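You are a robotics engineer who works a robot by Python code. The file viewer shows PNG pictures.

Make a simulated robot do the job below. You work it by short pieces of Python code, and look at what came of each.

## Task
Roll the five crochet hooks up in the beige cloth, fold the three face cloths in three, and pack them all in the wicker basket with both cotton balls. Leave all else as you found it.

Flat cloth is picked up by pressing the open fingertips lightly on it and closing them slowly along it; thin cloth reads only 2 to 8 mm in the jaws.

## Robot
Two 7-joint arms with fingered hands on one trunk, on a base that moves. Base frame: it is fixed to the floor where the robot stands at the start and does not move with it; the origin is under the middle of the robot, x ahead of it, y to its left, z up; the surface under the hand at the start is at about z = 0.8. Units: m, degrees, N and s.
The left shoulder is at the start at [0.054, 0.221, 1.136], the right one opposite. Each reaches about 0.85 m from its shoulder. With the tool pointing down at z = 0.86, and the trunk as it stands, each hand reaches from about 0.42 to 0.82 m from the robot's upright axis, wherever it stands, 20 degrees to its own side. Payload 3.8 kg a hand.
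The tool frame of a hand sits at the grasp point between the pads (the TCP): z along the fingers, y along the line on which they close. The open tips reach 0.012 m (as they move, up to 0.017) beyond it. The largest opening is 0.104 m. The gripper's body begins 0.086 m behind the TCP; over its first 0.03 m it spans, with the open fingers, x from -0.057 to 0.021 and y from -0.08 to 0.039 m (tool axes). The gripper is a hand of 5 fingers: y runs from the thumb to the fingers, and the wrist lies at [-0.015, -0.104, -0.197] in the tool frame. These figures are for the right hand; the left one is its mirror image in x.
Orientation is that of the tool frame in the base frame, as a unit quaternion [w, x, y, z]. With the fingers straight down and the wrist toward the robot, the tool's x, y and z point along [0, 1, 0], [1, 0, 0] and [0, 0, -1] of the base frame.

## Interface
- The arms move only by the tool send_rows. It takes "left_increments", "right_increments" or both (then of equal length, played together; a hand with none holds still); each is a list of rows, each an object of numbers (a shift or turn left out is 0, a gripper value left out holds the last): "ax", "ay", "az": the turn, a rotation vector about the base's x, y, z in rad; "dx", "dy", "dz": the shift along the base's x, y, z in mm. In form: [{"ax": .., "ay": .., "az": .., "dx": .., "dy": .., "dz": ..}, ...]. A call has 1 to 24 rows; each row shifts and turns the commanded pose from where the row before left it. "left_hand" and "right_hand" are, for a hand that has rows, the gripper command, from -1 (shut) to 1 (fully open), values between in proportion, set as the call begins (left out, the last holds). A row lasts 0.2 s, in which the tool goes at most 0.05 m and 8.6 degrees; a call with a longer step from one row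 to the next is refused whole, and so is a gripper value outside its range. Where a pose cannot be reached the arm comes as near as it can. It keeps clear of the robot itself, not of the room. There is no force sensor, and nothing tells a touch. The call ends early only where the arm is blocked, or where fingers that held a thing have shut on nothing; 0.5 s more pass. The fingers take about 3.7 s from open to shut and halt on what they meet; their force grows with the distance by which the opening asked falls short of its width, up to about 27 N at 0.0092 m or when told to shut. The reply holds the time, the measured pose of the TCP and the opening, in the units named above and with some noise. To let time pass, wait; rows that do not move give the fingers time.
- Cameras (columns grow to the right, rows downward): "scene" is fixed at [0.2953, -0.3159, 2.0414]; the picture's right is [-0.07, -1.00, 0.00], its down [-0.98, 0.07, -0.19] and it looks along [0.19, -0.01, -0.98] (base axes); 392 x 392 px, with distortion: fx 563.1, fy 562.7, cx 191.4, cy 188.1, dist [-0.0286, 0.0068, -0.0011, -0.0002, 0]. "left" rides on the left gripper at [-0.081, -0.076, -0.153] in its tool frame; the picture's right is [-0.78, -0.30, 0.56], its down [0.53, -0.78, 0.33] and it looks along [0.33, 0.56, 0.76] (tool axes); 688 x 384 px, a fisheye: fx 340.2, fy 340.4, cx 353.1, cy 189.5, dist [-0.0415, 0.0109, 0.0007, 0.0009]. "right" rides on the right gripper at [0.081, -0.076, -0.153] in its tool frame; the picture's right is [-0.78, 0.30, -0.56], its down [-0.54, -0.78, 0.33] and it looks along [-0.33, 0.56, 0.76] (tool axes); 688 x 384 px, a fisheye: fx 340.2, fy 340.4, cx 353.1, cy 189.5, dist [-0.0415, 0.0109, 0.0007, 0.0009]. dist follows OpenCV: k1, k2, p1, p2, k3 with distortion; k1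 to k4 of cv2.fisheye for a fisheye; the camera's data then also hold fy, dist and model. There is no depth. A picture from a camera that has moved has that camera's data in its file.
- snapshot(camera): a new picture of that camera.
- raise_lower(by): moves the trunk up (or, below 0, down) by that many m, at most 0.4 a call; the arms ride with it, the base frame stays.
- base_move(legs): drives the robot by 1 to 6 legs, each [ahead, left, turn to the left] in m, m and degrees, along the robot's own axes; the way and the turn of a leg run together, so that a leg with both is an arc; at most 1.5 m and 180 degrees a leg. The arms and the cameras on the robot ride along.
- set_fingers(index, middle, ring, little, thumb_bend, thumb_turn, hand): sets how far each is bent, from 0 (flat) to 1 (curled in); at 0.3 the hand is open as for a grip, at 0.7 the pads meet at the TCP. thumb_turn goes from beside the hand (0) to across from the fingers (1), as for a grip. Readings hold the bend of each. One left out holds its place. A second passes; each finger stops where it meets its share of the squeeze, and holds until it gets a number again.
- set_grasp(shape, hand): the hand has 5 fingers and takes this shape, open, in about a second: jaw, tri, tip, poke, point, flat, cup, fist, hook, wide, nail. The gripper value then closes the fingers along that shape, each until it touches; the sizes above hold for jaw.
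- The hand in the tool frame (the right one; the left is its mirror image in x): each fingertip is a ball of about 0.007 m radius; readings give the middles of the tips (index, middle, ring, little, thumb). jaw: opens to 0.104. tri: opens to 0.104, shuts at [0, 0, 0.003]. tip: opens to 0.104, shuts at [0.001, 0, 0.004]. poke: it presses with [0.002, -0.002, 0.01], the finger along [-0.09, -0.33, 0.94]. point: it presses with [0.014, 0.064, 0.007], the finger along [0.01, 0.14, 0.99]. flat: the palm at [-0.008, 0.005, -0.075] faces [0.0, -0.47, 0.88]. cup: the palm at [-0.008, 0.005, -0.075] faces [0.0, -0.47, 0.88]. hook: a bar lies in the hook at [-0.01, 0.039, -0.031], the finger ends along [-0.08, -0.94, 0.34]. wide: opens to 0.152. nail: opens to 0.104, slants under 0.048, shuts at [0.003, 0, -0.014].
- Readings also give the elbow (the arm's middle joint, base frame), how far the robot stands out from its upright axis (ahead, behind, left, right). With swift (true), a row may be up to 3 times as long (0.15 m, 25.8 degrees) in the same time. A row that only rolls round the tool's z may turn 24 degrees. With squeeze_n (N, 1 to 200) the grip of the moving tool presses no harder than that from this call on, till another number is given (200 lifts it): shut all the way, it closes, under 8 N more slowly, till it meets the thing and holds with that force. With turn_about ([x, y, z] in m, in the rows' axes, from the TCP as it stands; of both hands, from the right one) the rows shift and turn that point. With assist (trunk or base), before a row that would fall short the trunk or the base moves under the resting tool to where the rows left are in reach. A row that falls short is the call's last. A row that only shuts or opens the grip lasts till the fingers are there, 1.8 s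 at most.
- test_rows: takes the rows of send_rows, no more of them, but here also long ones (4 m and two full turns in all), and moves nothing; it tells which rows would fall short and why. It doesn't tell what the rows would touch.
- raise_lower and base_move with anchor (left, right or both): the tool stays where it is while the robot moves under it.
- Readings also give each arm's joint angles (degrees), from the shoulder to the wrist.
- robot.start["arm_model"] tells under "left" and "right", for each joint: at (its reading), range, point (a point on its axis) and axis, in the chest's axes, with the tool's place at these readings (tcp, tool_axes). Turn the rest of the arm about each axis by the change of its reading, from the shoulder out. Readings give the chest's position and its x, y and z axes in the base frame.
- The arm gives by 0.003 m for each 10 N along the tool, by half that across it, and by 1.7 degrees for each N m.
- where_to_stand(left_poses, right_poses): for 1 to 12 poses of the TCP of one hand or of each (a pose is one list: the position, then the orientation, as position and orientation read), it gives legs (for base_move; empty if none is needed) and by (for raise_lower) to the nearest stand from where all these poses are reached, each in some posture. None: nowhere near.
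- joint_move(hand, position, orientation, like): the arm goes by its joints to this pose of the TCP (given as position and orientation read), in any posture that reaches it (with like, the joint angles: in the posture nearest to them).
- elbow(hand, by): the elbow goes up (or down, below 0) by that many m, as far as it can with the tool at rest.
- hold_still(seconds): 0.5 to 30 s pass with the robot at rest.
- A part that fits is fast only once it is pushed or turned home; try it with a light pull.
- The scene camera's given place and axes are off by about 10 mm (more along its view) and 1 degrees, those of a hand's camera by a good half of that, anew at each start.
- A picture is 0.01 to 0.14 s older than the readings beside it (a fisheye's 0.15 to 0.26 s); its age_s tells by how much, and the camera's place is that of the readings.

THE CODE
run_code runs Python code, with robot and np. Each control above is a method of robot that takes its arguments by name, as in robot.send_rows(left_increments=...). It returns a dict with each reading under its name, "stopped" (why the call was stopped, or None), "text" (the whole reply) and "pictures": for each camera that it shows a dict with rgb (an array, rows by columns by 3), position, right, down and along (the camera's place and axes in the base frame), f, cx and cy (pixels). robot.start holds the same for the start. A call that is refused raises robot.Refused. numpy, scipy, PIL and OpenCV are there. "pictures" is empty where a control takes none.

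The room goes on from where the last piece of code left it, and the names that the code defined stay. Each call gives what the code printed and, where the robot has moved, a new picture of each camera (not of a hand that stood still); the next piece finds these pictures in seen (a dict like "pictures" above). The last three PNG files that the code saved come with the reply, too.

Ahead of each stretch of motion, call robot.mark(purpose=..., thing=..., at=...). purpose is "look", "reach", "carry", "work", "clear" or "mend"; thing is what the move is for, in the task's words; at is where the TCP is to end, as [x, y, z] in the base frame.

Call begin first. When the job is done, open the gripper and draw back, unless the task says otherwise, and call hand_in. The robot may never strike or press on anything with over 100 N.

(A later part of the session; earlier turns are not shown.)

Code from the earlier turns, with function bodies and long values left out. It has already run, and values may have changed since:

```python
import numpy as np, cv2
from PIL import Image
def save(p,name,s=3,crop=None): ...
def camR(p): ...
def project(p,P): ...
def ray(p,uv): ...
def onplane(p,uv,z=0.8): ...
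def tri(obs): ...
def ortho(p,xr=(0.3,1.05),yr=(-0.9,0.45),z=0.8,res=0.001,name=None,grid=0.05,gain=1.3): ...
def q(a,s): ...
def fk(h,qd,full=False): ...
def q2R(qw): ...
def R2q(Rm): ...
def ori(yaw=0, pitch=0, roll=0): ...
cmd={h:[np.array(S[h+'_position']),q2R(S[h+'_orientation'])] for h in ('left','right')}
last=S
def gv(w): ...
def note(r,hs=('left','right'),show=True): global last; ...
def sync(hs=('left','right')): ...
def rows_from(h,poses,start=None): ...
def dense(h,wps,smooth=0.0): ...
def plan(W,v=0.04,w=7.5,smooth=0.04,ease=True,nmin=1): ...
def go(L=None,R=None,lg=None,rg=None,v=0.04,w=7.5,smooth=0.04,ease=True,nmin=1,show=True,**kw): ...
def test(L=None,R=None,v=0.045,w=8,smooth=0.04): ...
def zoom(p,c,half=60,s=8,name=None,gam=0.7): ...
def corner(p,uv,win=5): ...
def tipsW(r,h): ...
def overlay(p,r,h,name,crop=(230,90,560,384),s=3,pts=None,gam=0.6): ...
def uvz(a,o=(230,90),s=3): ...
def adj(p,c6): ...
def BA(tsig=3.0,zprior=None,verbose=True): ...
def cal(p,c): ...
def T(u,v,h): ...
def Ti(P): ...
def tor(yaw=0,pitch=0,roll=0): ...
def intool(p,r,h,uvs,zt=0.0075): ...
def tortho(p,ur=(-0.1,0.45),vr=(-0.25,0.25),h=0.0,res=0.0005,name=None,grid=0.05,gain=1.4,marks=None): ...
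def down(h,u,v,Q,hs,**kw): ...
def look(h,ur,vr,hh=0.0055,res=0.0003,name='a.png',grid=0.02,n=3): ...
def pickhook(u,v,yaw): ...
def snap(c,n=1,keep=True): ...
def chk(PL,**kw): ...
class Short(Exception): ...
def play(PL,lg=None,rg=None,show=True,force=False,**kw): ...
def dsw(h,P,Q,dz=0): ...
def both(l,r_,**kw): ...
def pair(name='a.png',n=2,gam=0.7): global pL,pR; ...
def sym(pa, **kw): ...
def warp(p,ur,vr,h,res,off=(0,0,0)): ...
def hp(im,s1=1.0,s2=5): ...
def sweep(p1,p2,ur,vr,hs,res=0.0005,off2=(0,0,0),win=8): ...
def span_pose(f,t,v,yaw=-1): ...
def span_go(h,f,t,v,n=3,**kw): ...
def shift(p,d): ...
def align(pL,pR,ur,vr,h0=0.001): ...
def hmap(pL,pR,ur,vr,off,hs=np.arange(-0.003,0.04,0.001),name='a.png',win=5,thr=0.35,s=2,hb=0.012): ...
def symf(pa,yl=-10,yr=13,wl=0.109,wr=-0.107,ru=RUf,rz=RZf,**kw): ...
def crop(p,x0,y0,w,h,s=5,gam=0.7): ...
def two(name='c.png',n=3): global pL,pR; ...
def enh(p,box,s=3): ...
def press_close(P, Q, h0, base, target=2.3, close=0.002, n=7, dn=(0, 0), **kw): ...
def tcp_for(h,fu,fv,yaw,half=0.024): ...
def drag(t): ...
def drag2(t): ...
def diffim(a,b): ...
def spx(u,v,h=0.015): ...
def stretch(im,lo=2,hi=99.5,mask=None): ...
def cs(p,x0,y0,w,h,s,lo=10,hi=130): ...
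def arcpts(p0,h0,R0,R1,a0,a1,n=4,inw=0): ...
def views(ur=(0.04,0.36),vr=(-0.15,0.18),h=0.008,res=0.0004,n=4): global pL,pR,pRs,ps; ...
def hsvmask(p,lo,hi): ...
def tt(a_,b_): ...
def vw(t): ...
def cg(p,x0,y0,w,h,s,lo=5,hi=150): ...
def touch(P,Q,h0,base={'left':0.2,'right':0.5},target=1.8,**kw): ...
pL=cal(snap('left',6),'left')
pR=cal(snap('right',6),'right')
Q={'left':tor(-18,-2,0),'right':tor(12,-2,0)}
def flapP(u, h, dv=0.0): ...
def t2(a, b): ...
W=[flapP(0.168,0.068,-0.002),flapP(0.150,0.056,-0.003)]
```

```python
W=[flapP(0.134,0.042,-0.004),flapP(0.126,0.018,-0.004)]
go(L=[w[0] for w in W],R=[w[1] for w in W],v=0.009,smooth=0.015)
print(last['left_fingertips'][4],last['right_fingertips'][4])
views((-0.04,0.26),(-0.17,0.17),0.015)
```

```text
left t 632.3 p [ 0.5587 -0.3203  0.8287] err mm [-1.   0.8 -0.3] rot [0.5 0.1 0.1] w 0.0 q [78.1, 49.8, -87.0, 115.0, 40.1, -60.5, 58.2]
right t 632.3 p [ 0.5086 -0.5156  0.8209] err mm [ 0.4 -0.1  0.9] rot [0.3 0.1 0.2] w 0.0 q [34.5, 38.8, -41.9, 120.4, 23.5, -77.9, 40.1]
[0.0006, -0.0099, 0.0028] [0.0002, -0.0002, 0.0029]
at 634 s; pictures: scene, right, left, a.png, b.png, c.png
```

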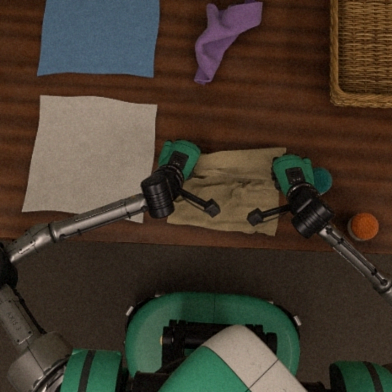

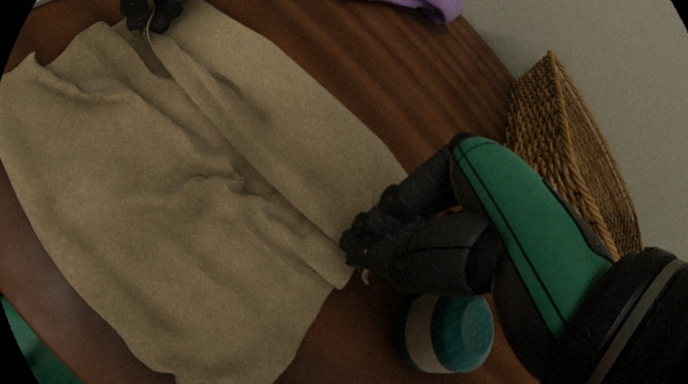

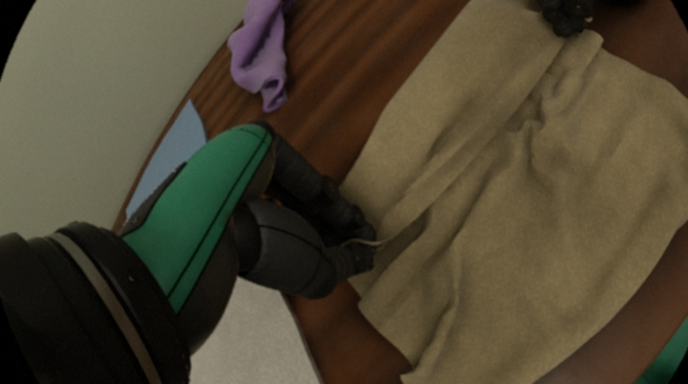

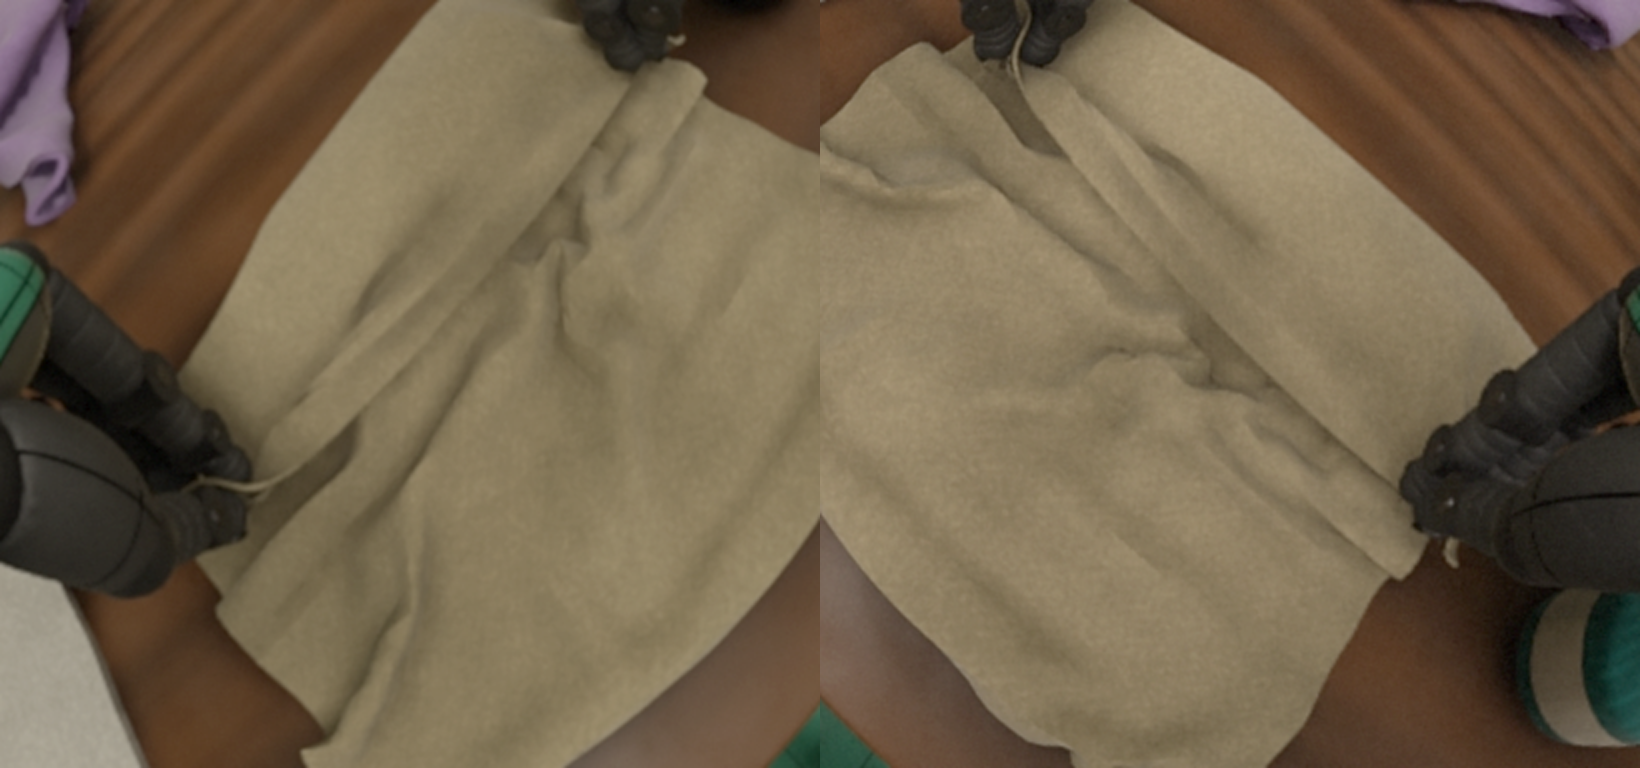

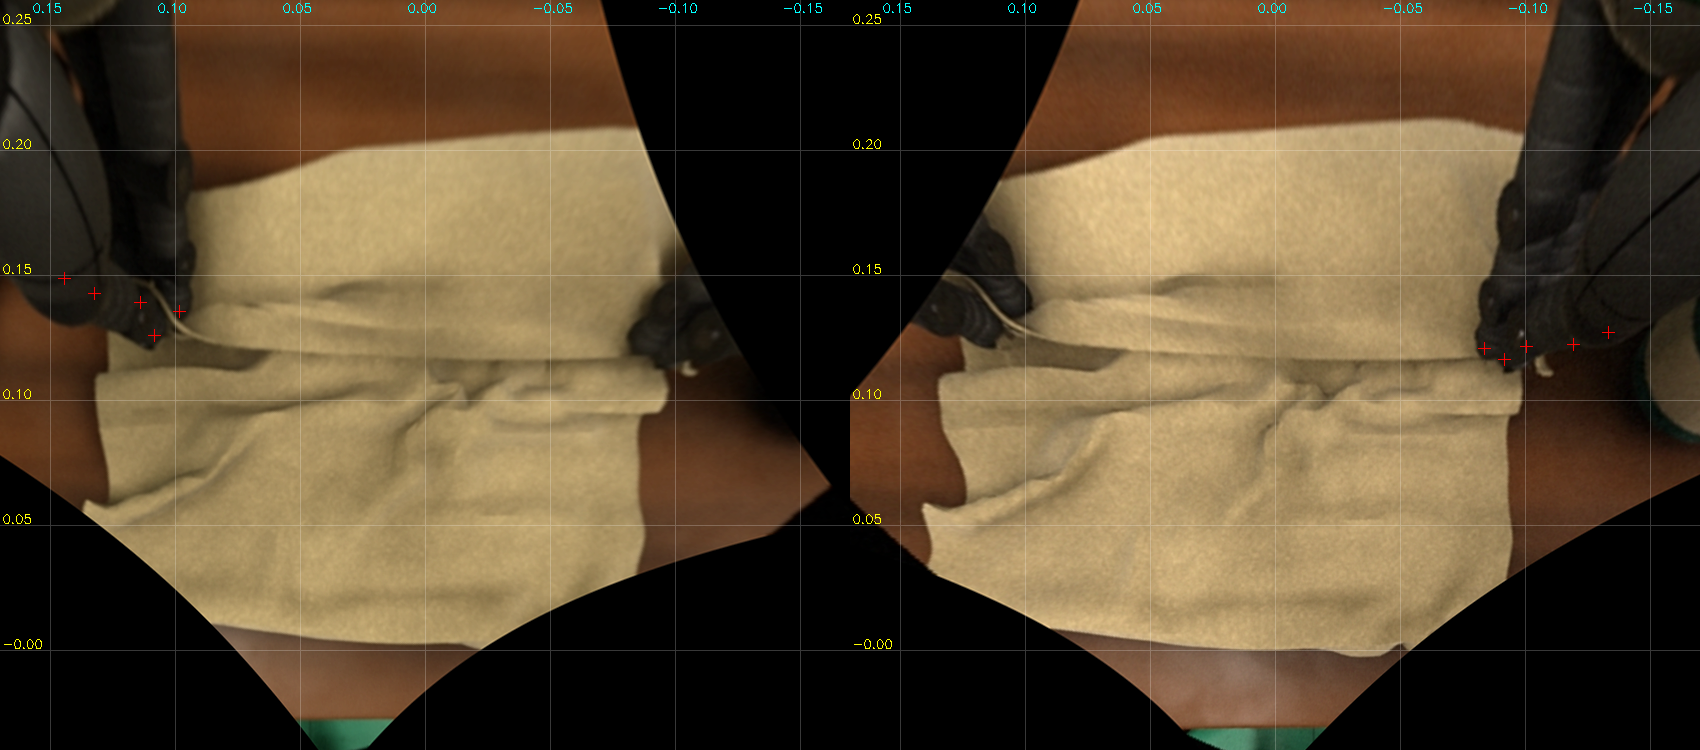

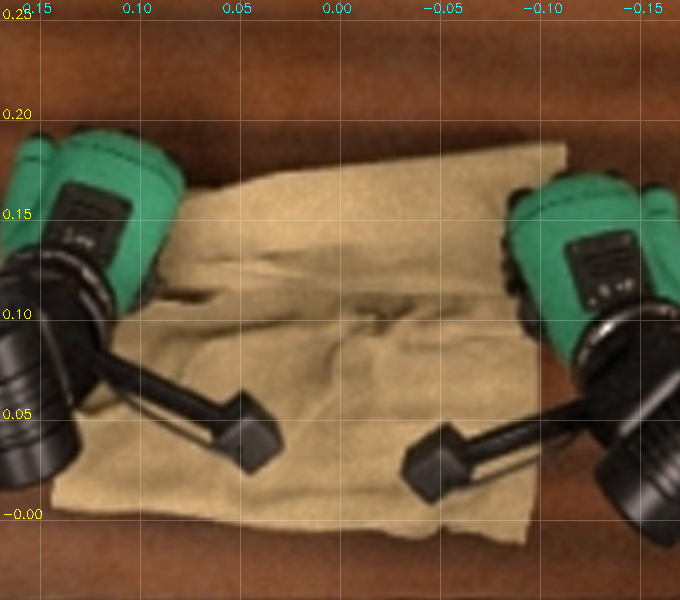

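```python
robot.mark(purpose='clear',thing='beige cloth, far edge',at=list(T(0.12,0.108,0.06)))
PLx,PRx=cmd['left'][0].copy(),cmd['right'][0].copy()
yl=Q['left'][:,1].copy(); yl[2]=0; yr=Q['right'][:,1].copy(); yr[2]=0
up=np.array([0,0,1.])
play({'left':[(PLx-yl*0.010*t,Q['left']) for t in (0.2,0.5,0.8,1,1)],'right':[(PRx-yr*0.008*t,Q['right']) for t in (0.2,0.5,0.8,1,1)]},lg=gv(0.022),rg=gv(0.022),show=False)
go(L=[(PLx-yl*0.014+up*0.03,Q['left'])],R=[(PRx-yr*0.012+up*0.03,Q['right'])],v=0.012)
print(last['left_fingertips'],last['right_fingertips'])
views((-0.04,0.26),(-0.17,0.17),0.015)
```

```text
left t 636.1 p [ 0.5459 -0.3138  0.8577] err mm [-1.2  1.3 -1.3] rot [0.4 0.2 0.2] w 0.0219 q [79.8, 52.6, -84.7, 120.0, 43.0, -63.9, 57.8]
right t 636.1 p [ 0.4965 -0.517   0.8514] err mm [ 0.3 -0.6  1.4] rot [0.3 0.1 0. ] w 0.0219 q [35.6, 39.9, -39.7, 125.1, 26.0, -82.8, 40.6]
[[-0.006, 0.0179, 0.004], [0.0111, 0.018, 0.0041], [0.0273, 0.0183, 0.001], [0.0421, 0.0196, -0.0123], [0.0003, -0.0197, 0.0027]] [[0.0062, 0.019, 0.0031], [-0.0108, 0.0182, 0.0039], [-0.028, 0.0178, -0.0004], [-0.0425, 0.0202, -0.0118], [-0.0003, -0.0184, 0.0026]]
at 636 s; pictures: scene, right, left, a.png, b.png, c.png
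```

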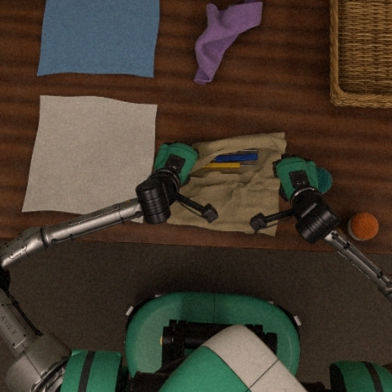

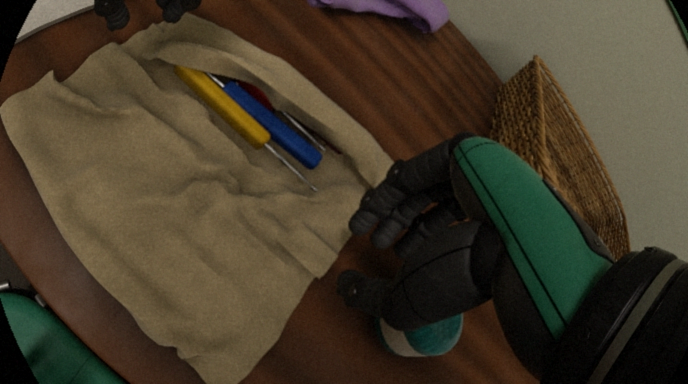

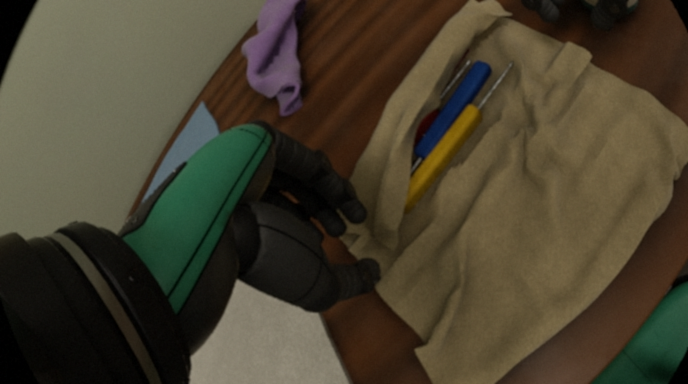

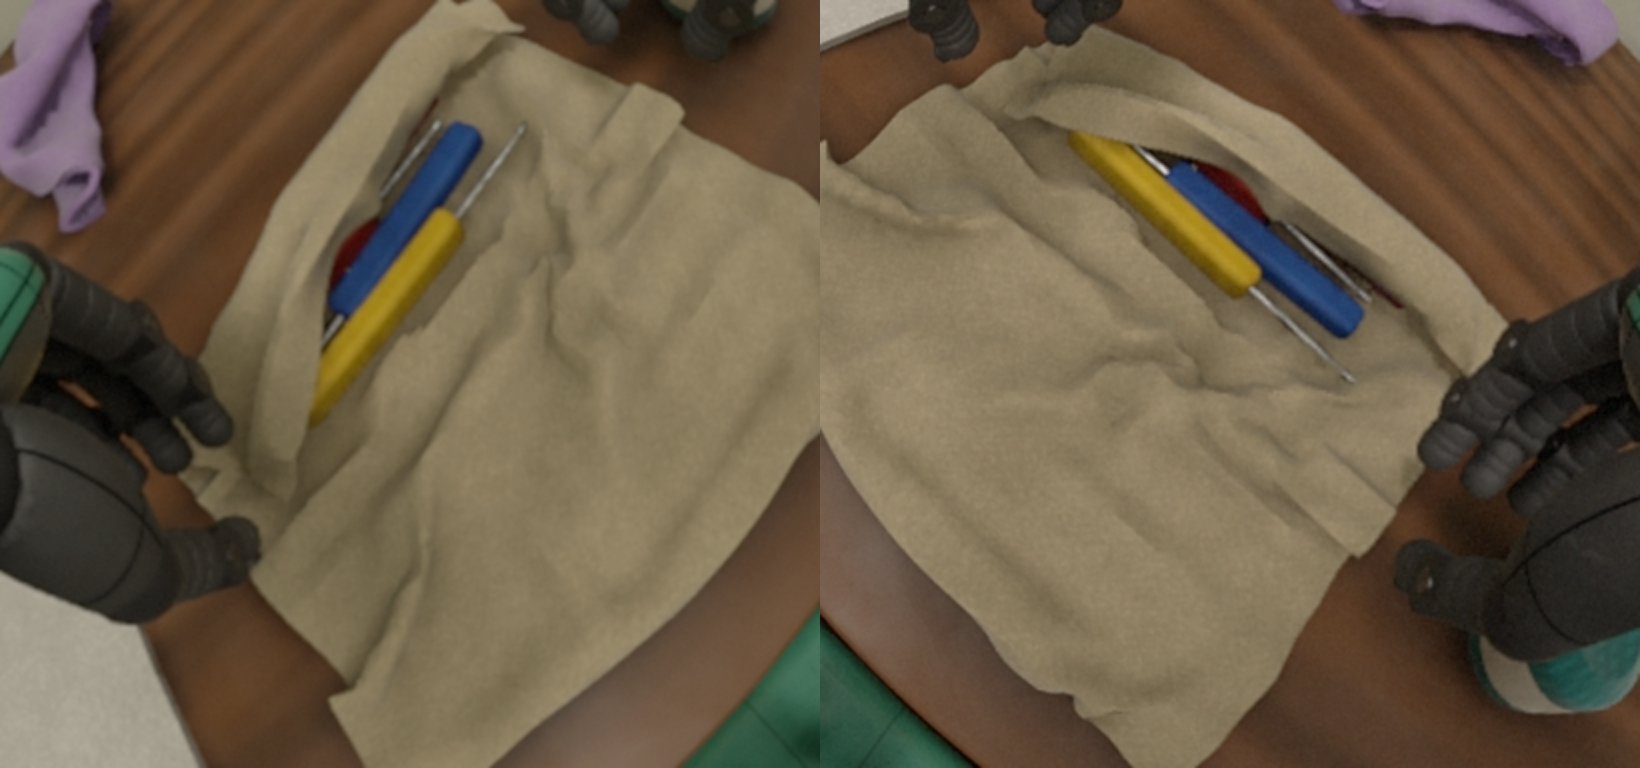

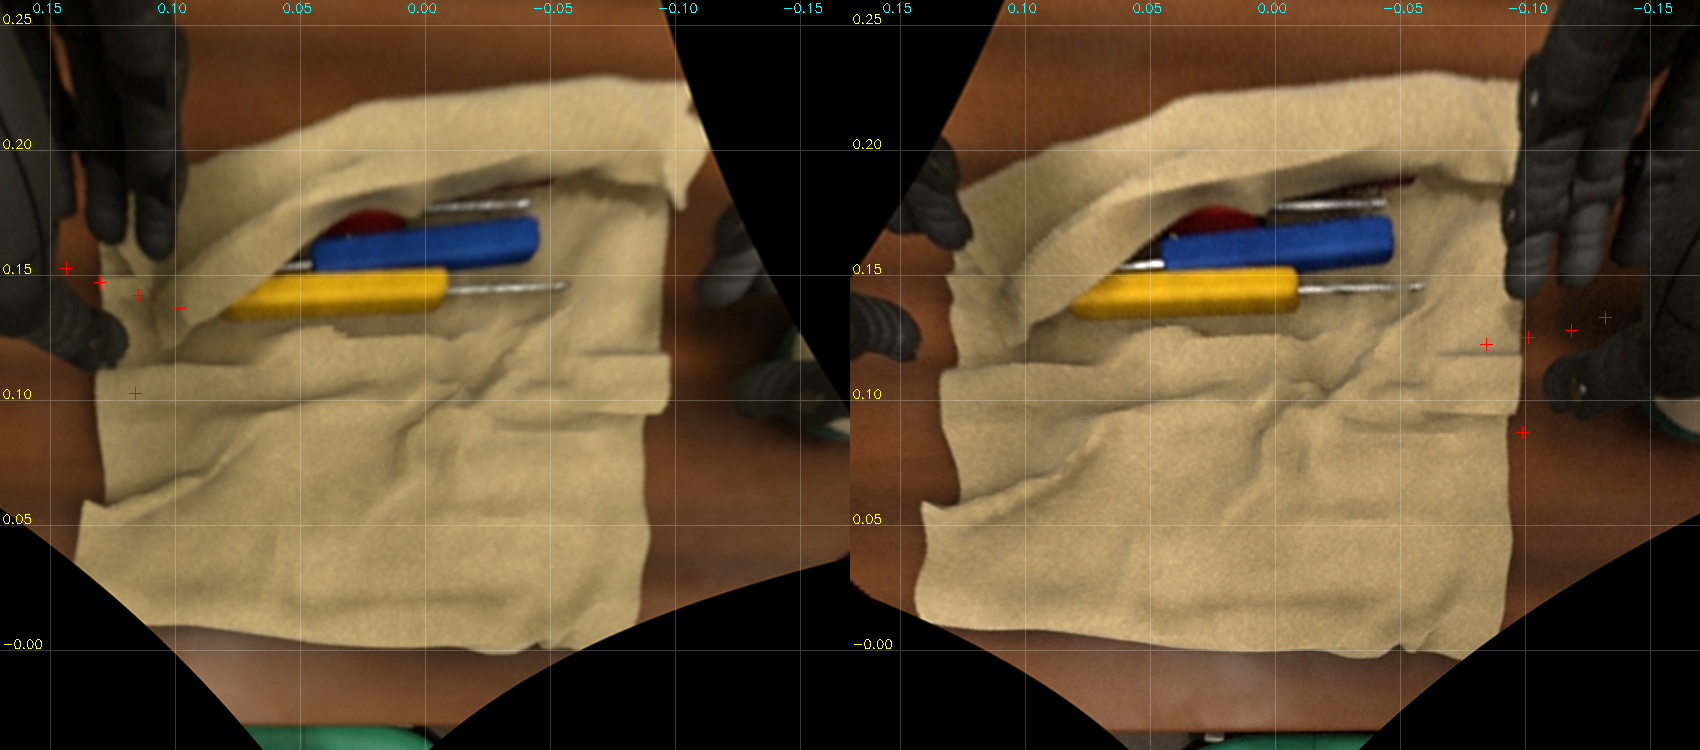

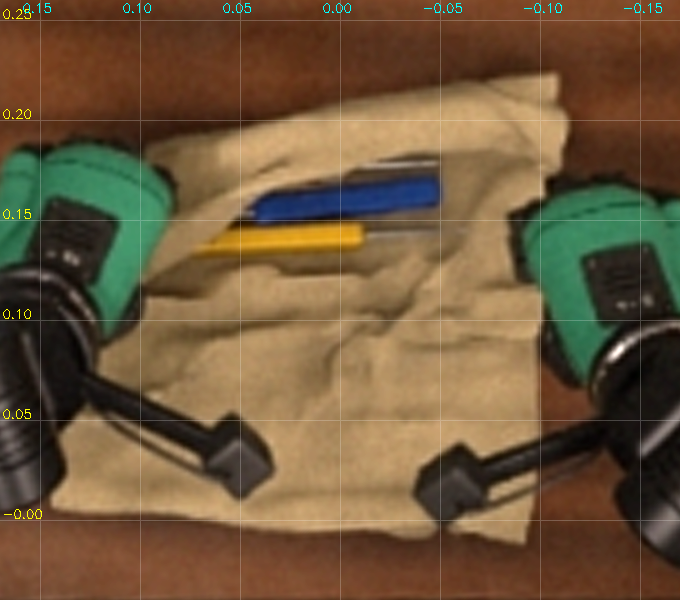

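```python
pair('a.png',6); pRs=shift(pR,(0.0055,0.003,0.0055))
Image.fromarray(np.hstack([cg(pL,320,150,130,130,6.3),cg(pR,90,0,130,130,6.3)])).save('a.png')
Image.fromarray(np.hstack([cg(pL,420,0,130,130,6.3),cg(pR,290,100,130,130,6.3)])).save('b.png')
ps=cal(snap('scene',8),'scene'); tortho(ps,(0.08,0.26),(-0.16,0.16),0.015,0.00025,'c.png',0.05,gain=1.6)
```

```text
at 636 s; pictures: a.png, b.png, c.png
```

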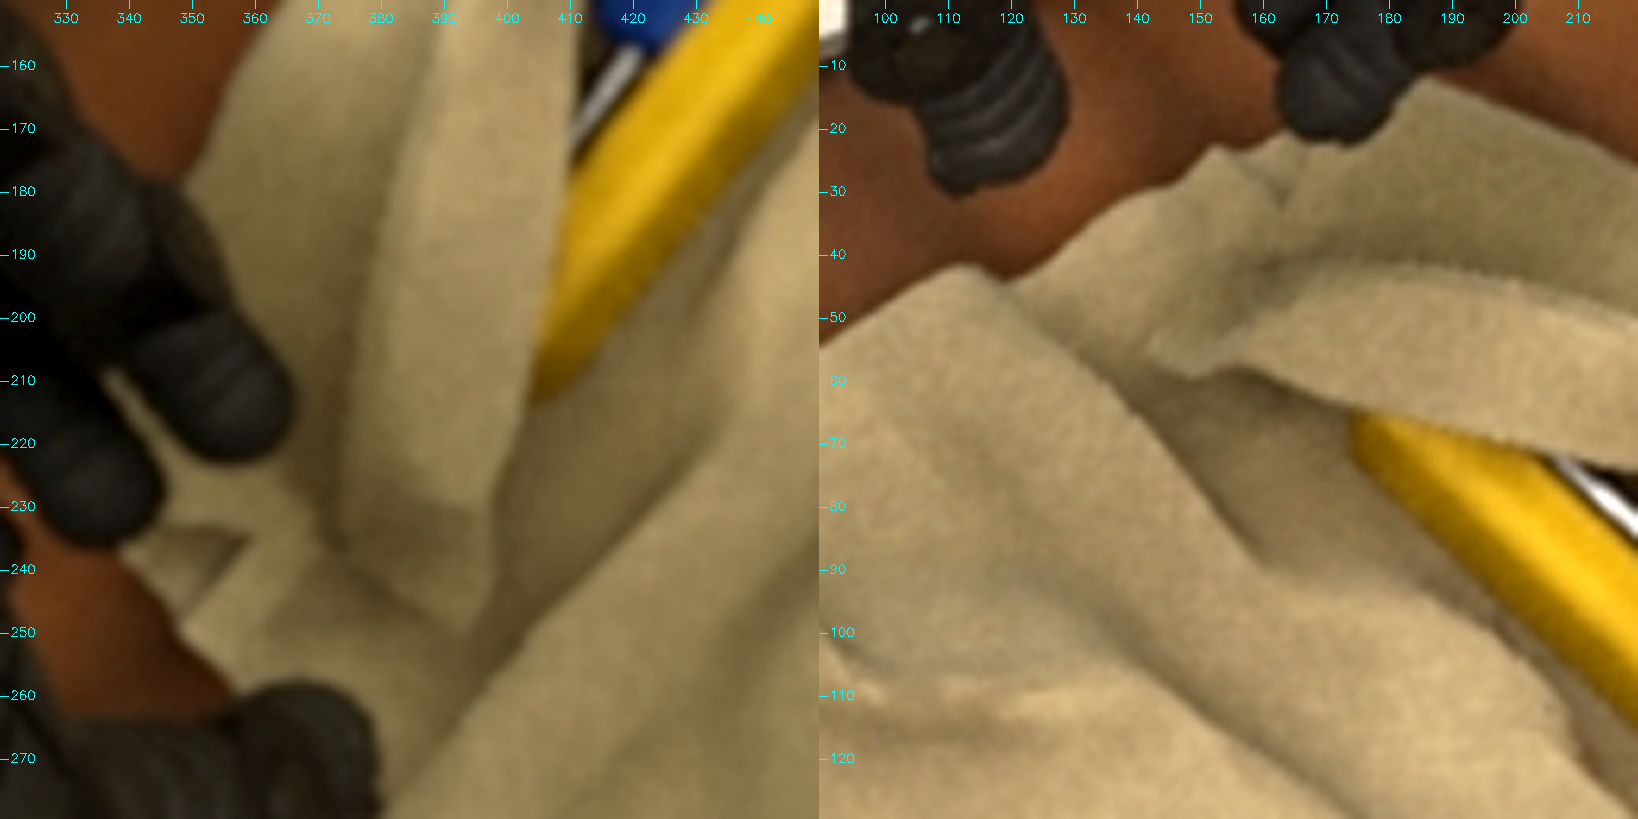

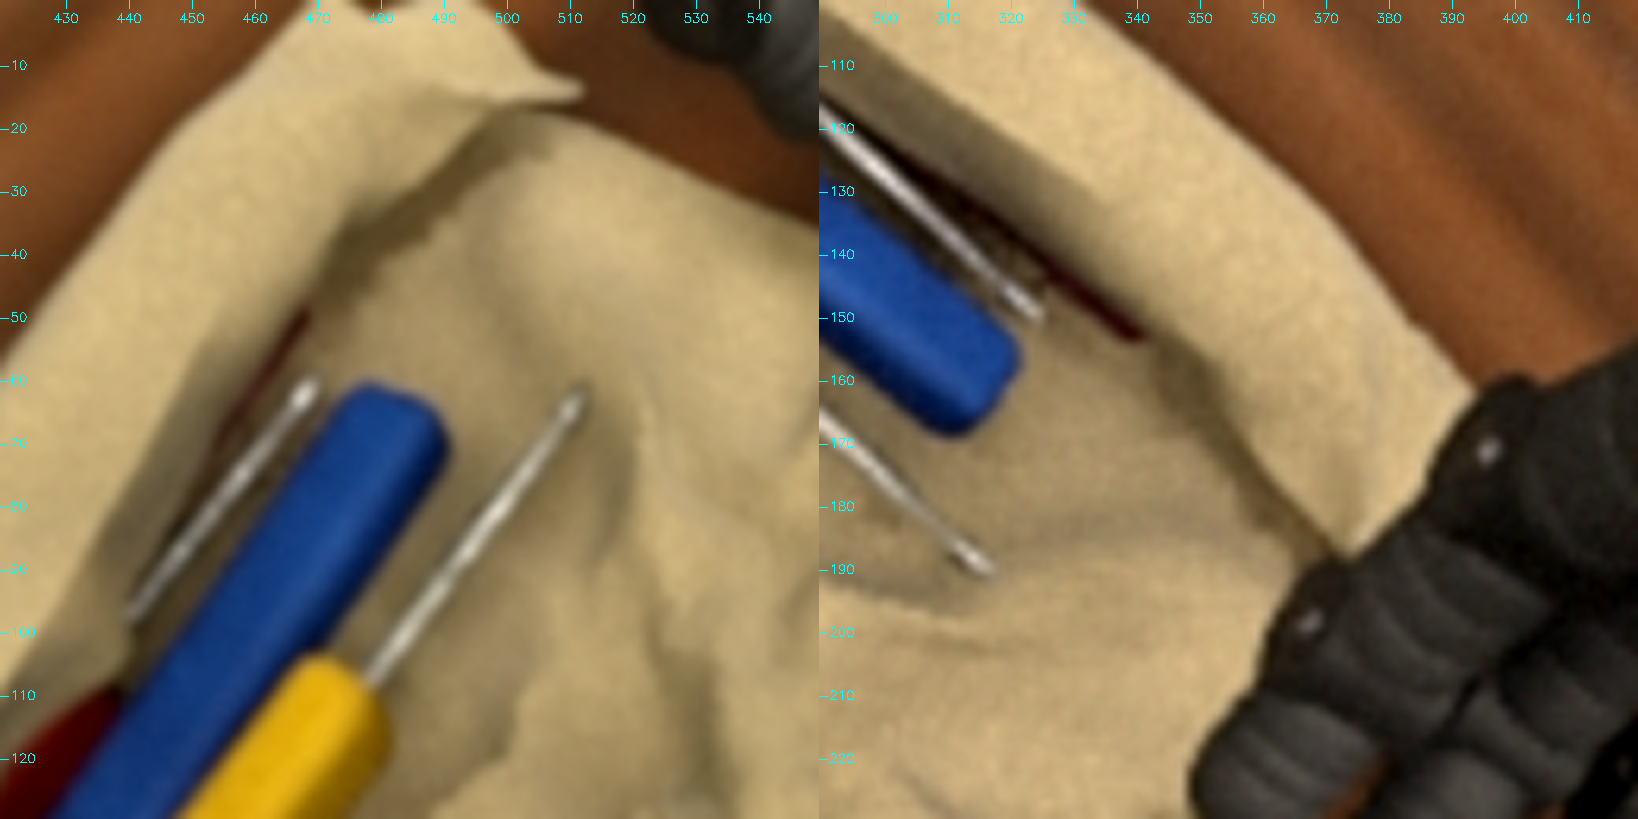

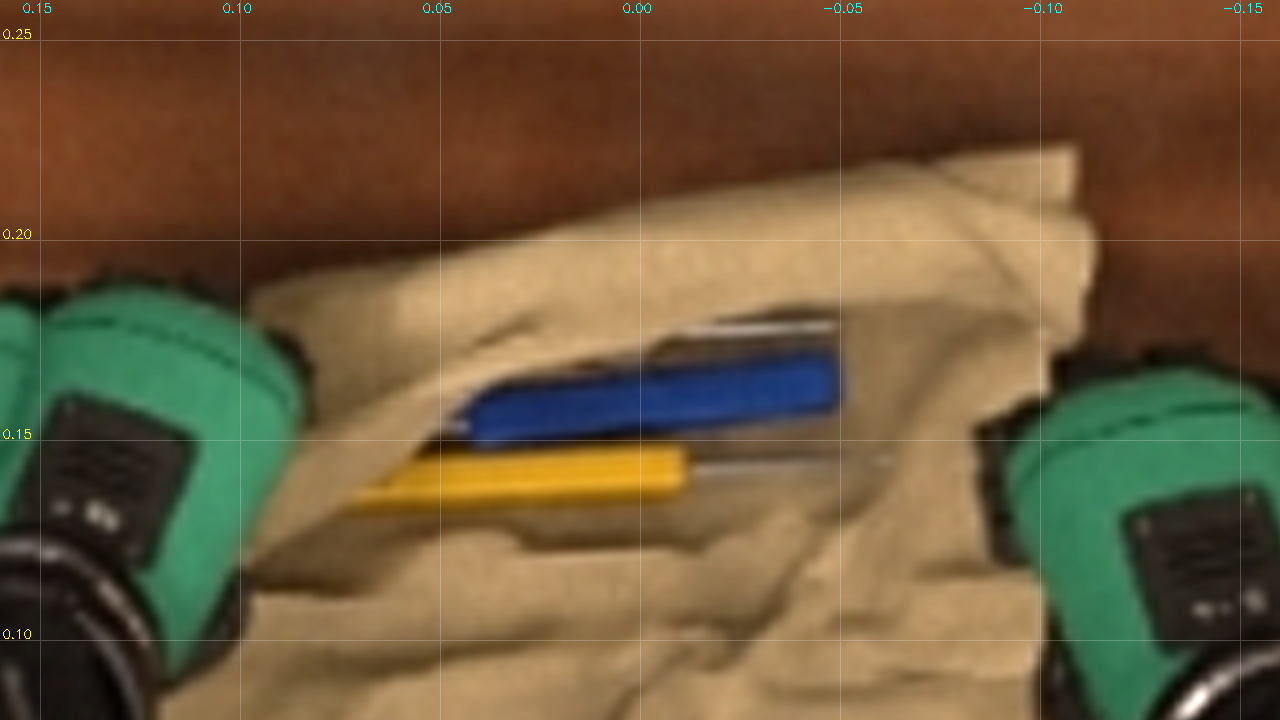

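```python
Qs=tor(2,-30,0)
robot.mark(purpose='mend',thing='beige cloth: far flap that slid back',at=list(T(0.168,-0.084,0.018)))
go(R=[(T(0.135,-0.09,0.05),tor(6,-18,0)),(T(0.163,-0.084,0.026),Qs)],rg=gv(0.02),v=0.025,w=7)
print([np.round(Ti(x),4) for x in tipsW(last,'right')])
views((0.08,0.28),(-0.17,0.10),0.012,res=0.0003)
```

```text
right t 637.7 p [ 0.5621 -0.5117  0.8289] err mm [ 0.8 -0.6  0.9] rot [0.2 0.  0.4] w 0.0205 q [24.9, 34.5, -45.0, 118.4, -18.0, -60.8, 60.0]
[array([ 0.1801, -0.078 ,  0.032 ]), array([ 0.1813, -0.0953,  0.032 ]), array([ 0.1794, -0.1115,  0.0345]), array([ 0.1759, -0.1261,  0.0462]), array([ 0.1506, -0.085 ,  0.015 ])]
at 638 s; pictures: scene, right, a.png, b.png, c.png
```

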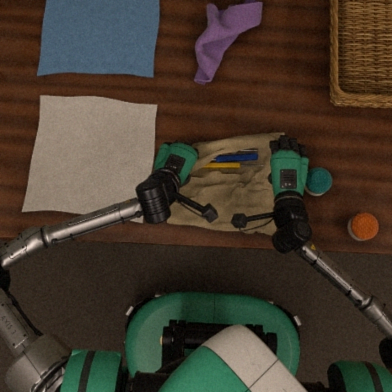

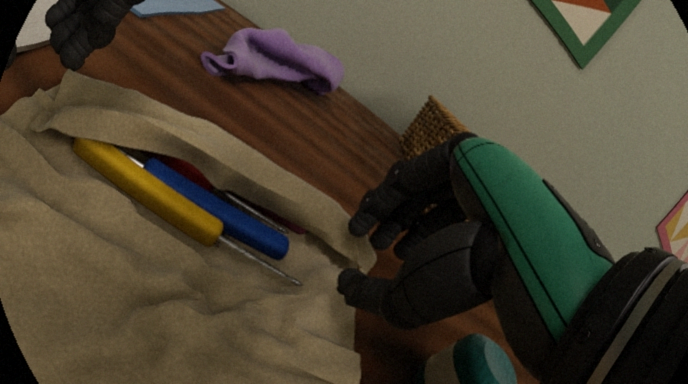

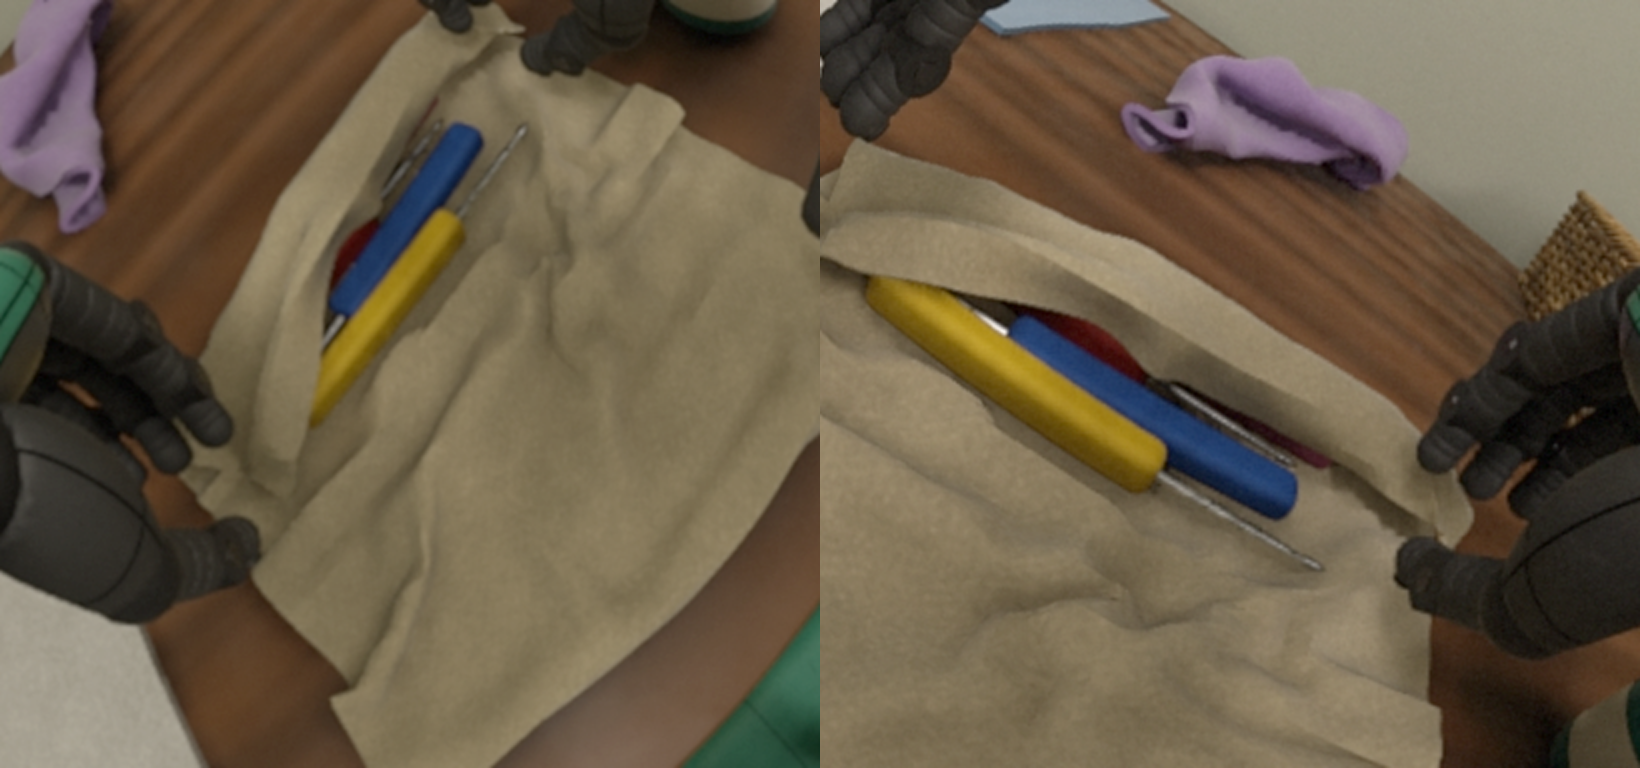

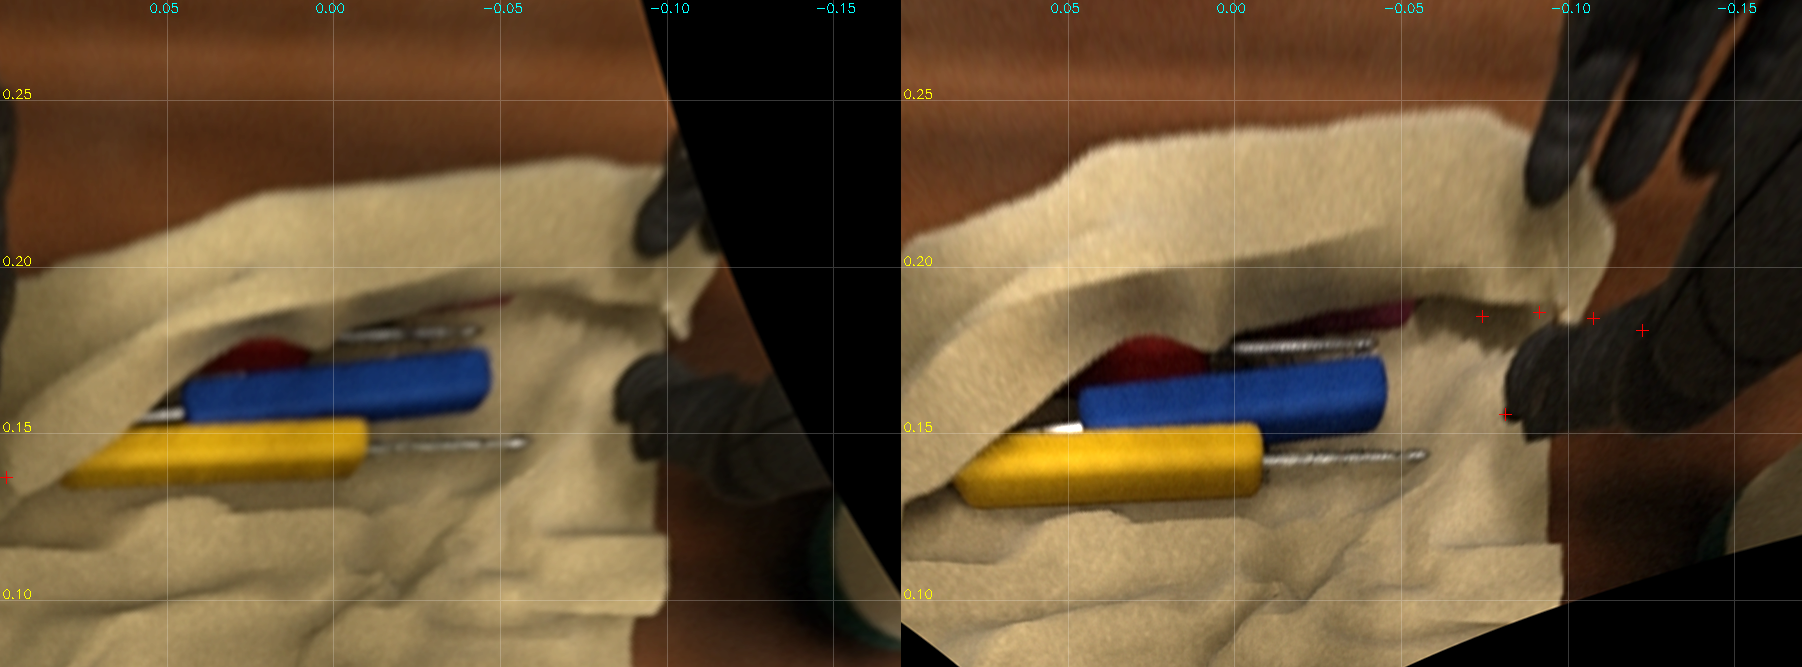

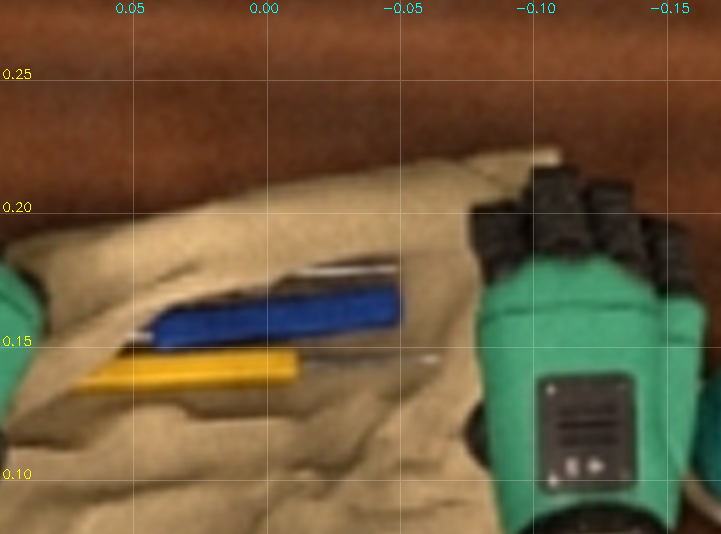

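```python
go(R=[(T(0.174,-0.081,0.0145),Qs)],rg=gv(0.027),nmin=3,show=True)
go(R=[(T(0.207,-0.080,0.014),Qs)],v=0.009)
print([np.round(Ti(x),4) for x in tipsW(last,'right')])
views((0.08,0.28),(-0.17,0.10),0.012,res=0.0003)
```

```text
right t 638.7 p [ 0.5733 -0.5105  0.8174] err mm [ 0.7 -0.9  0.9] rot [0.1 0.1 0.3] w 0.0273 q [25.6, 32.8, -45.4, 114.7, -18.7, -58.7, 60.3]
right t 640.1 p [ 0.6054 -0.5139  0.8171] err mm [-0.  -0.9  1.1] rot [0.1 0.1 0.3] w 0.0275 q [30.5, 30.5, -45.8, 108.3, -16.2, -56.5, 59.3]
[array([ 0.2271, -0.074 ,  0.0225]), array([ 0.2273, -0.091 ,  0.0215]), array([ 0.2266, -0.1079,  0.0253]), array([ 0.2225, -0.1218,  0.0365]), array([ 0.1906, -0.0813,  0.0023])]
at 640 s; pictures: scene, right, a.png, b.png, c.png
```

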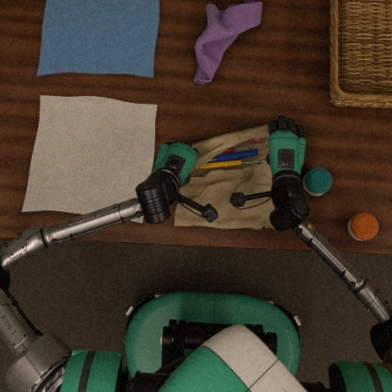

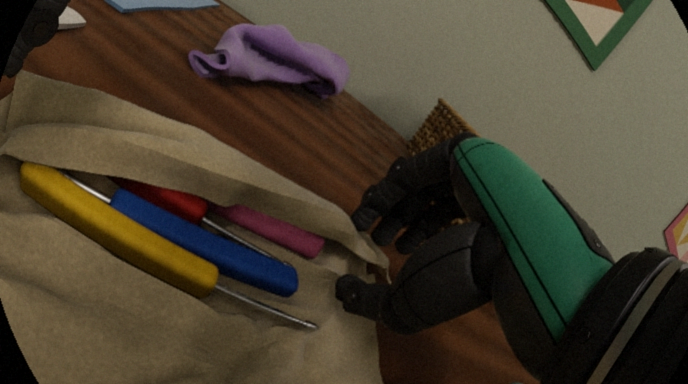

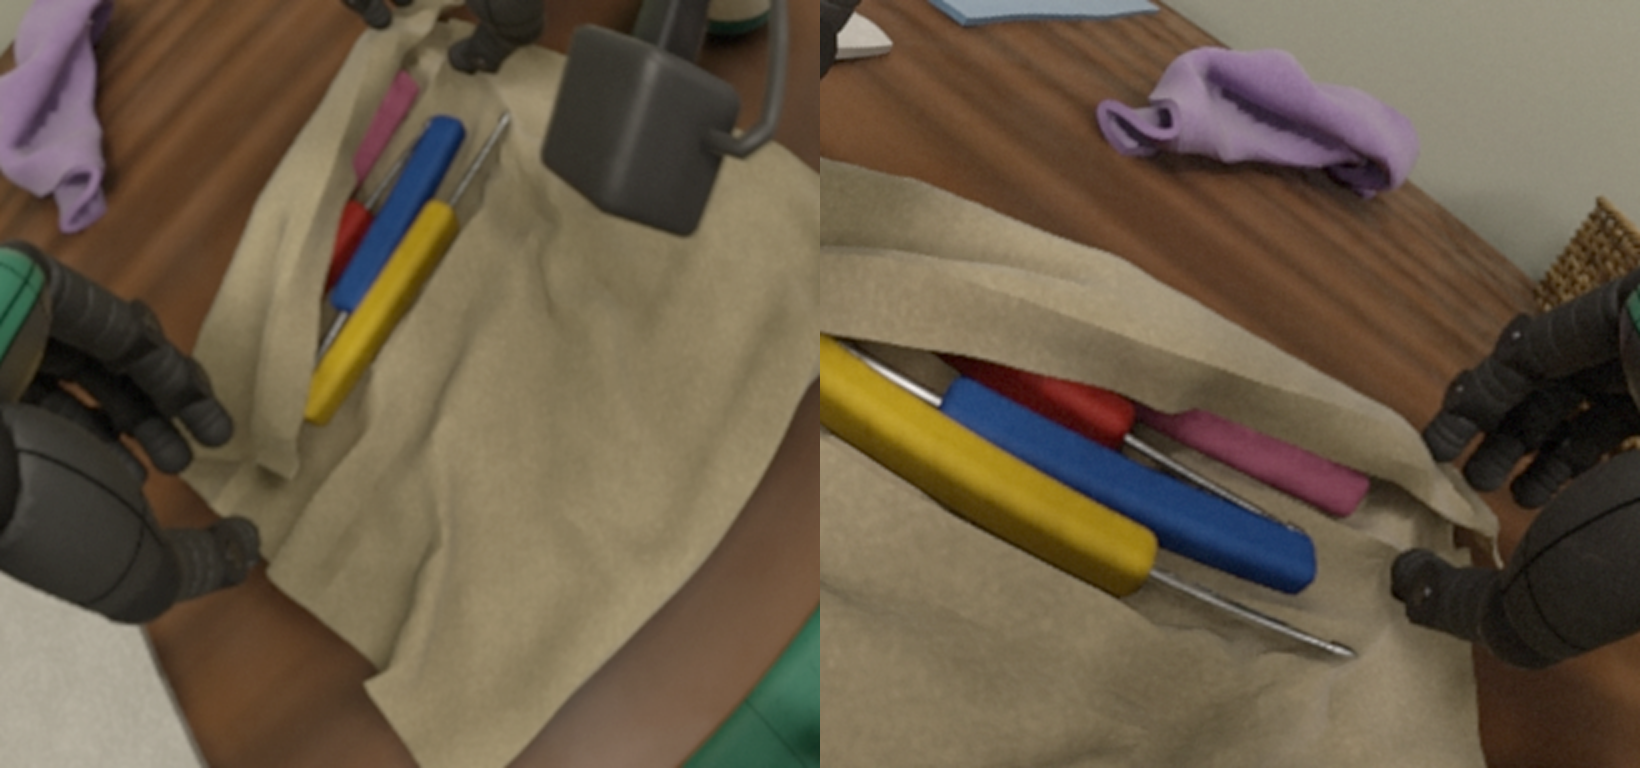

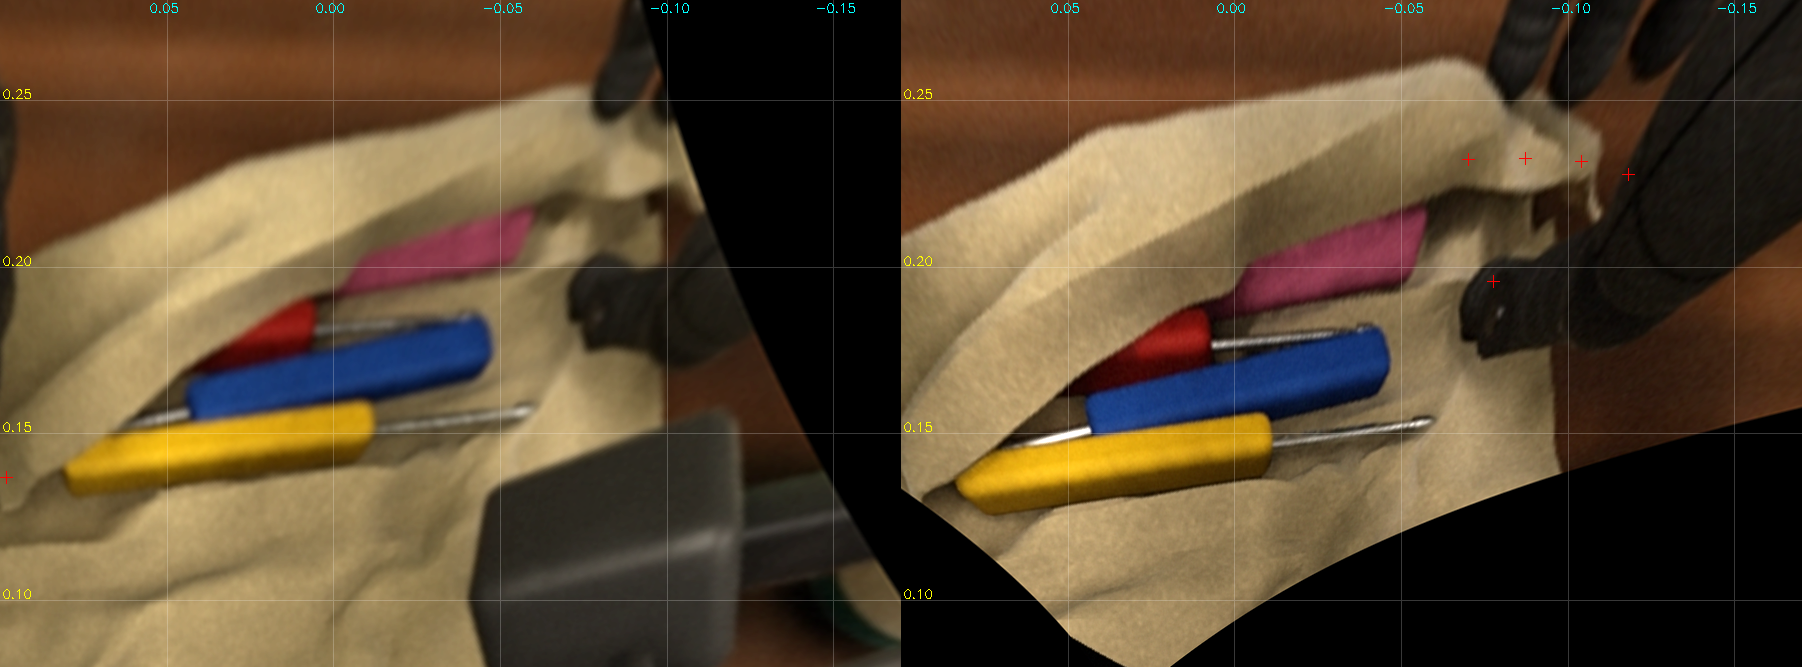

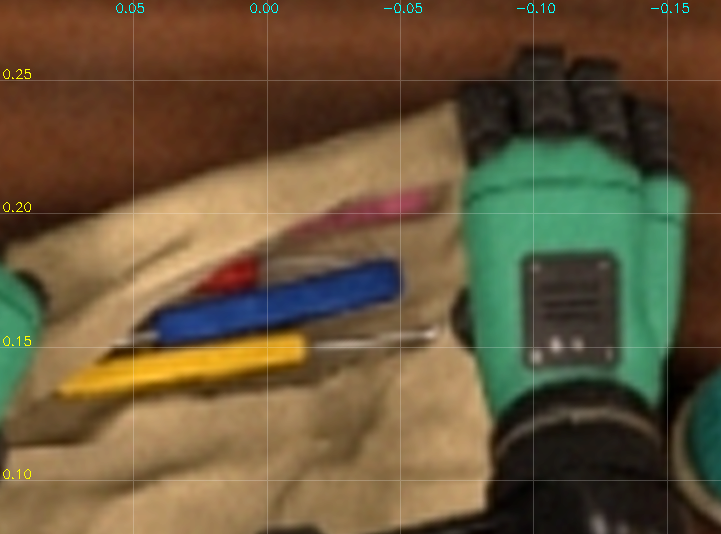

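```python
play({'right':[(T(0.207+0.005*t,-0.081,0.014-0.002*t),Qs) for t in (0.3,0.6,1,1,1,1)]},rg=gv(0.002))
print(last['right_fingertips'])
views((0.08,0.28),(-0.17,0.10),0.015,res=0.0003)
```

```text
right t 642.0 p [ 0.6107 -0.515   0.8153] err mm [ 0.5 -0.3  1.3] rot [0.1 0.1 0.3] w 0.0 q [30.9, 30.1, -45.8, 107.0, -16.1, -55.7, 59.2]
[[0.0073, 0.0034, 0.0031], [-0.0109, 0.0032, 0.0047], [-0.0281, 0.0004, -0.0001], [-0.0424, 0.0017, -0.0124], [-0.0013, -0.0062, 0.0031]]
at 643 s; pictures: scene, right, a.png, b.png, c.png
```

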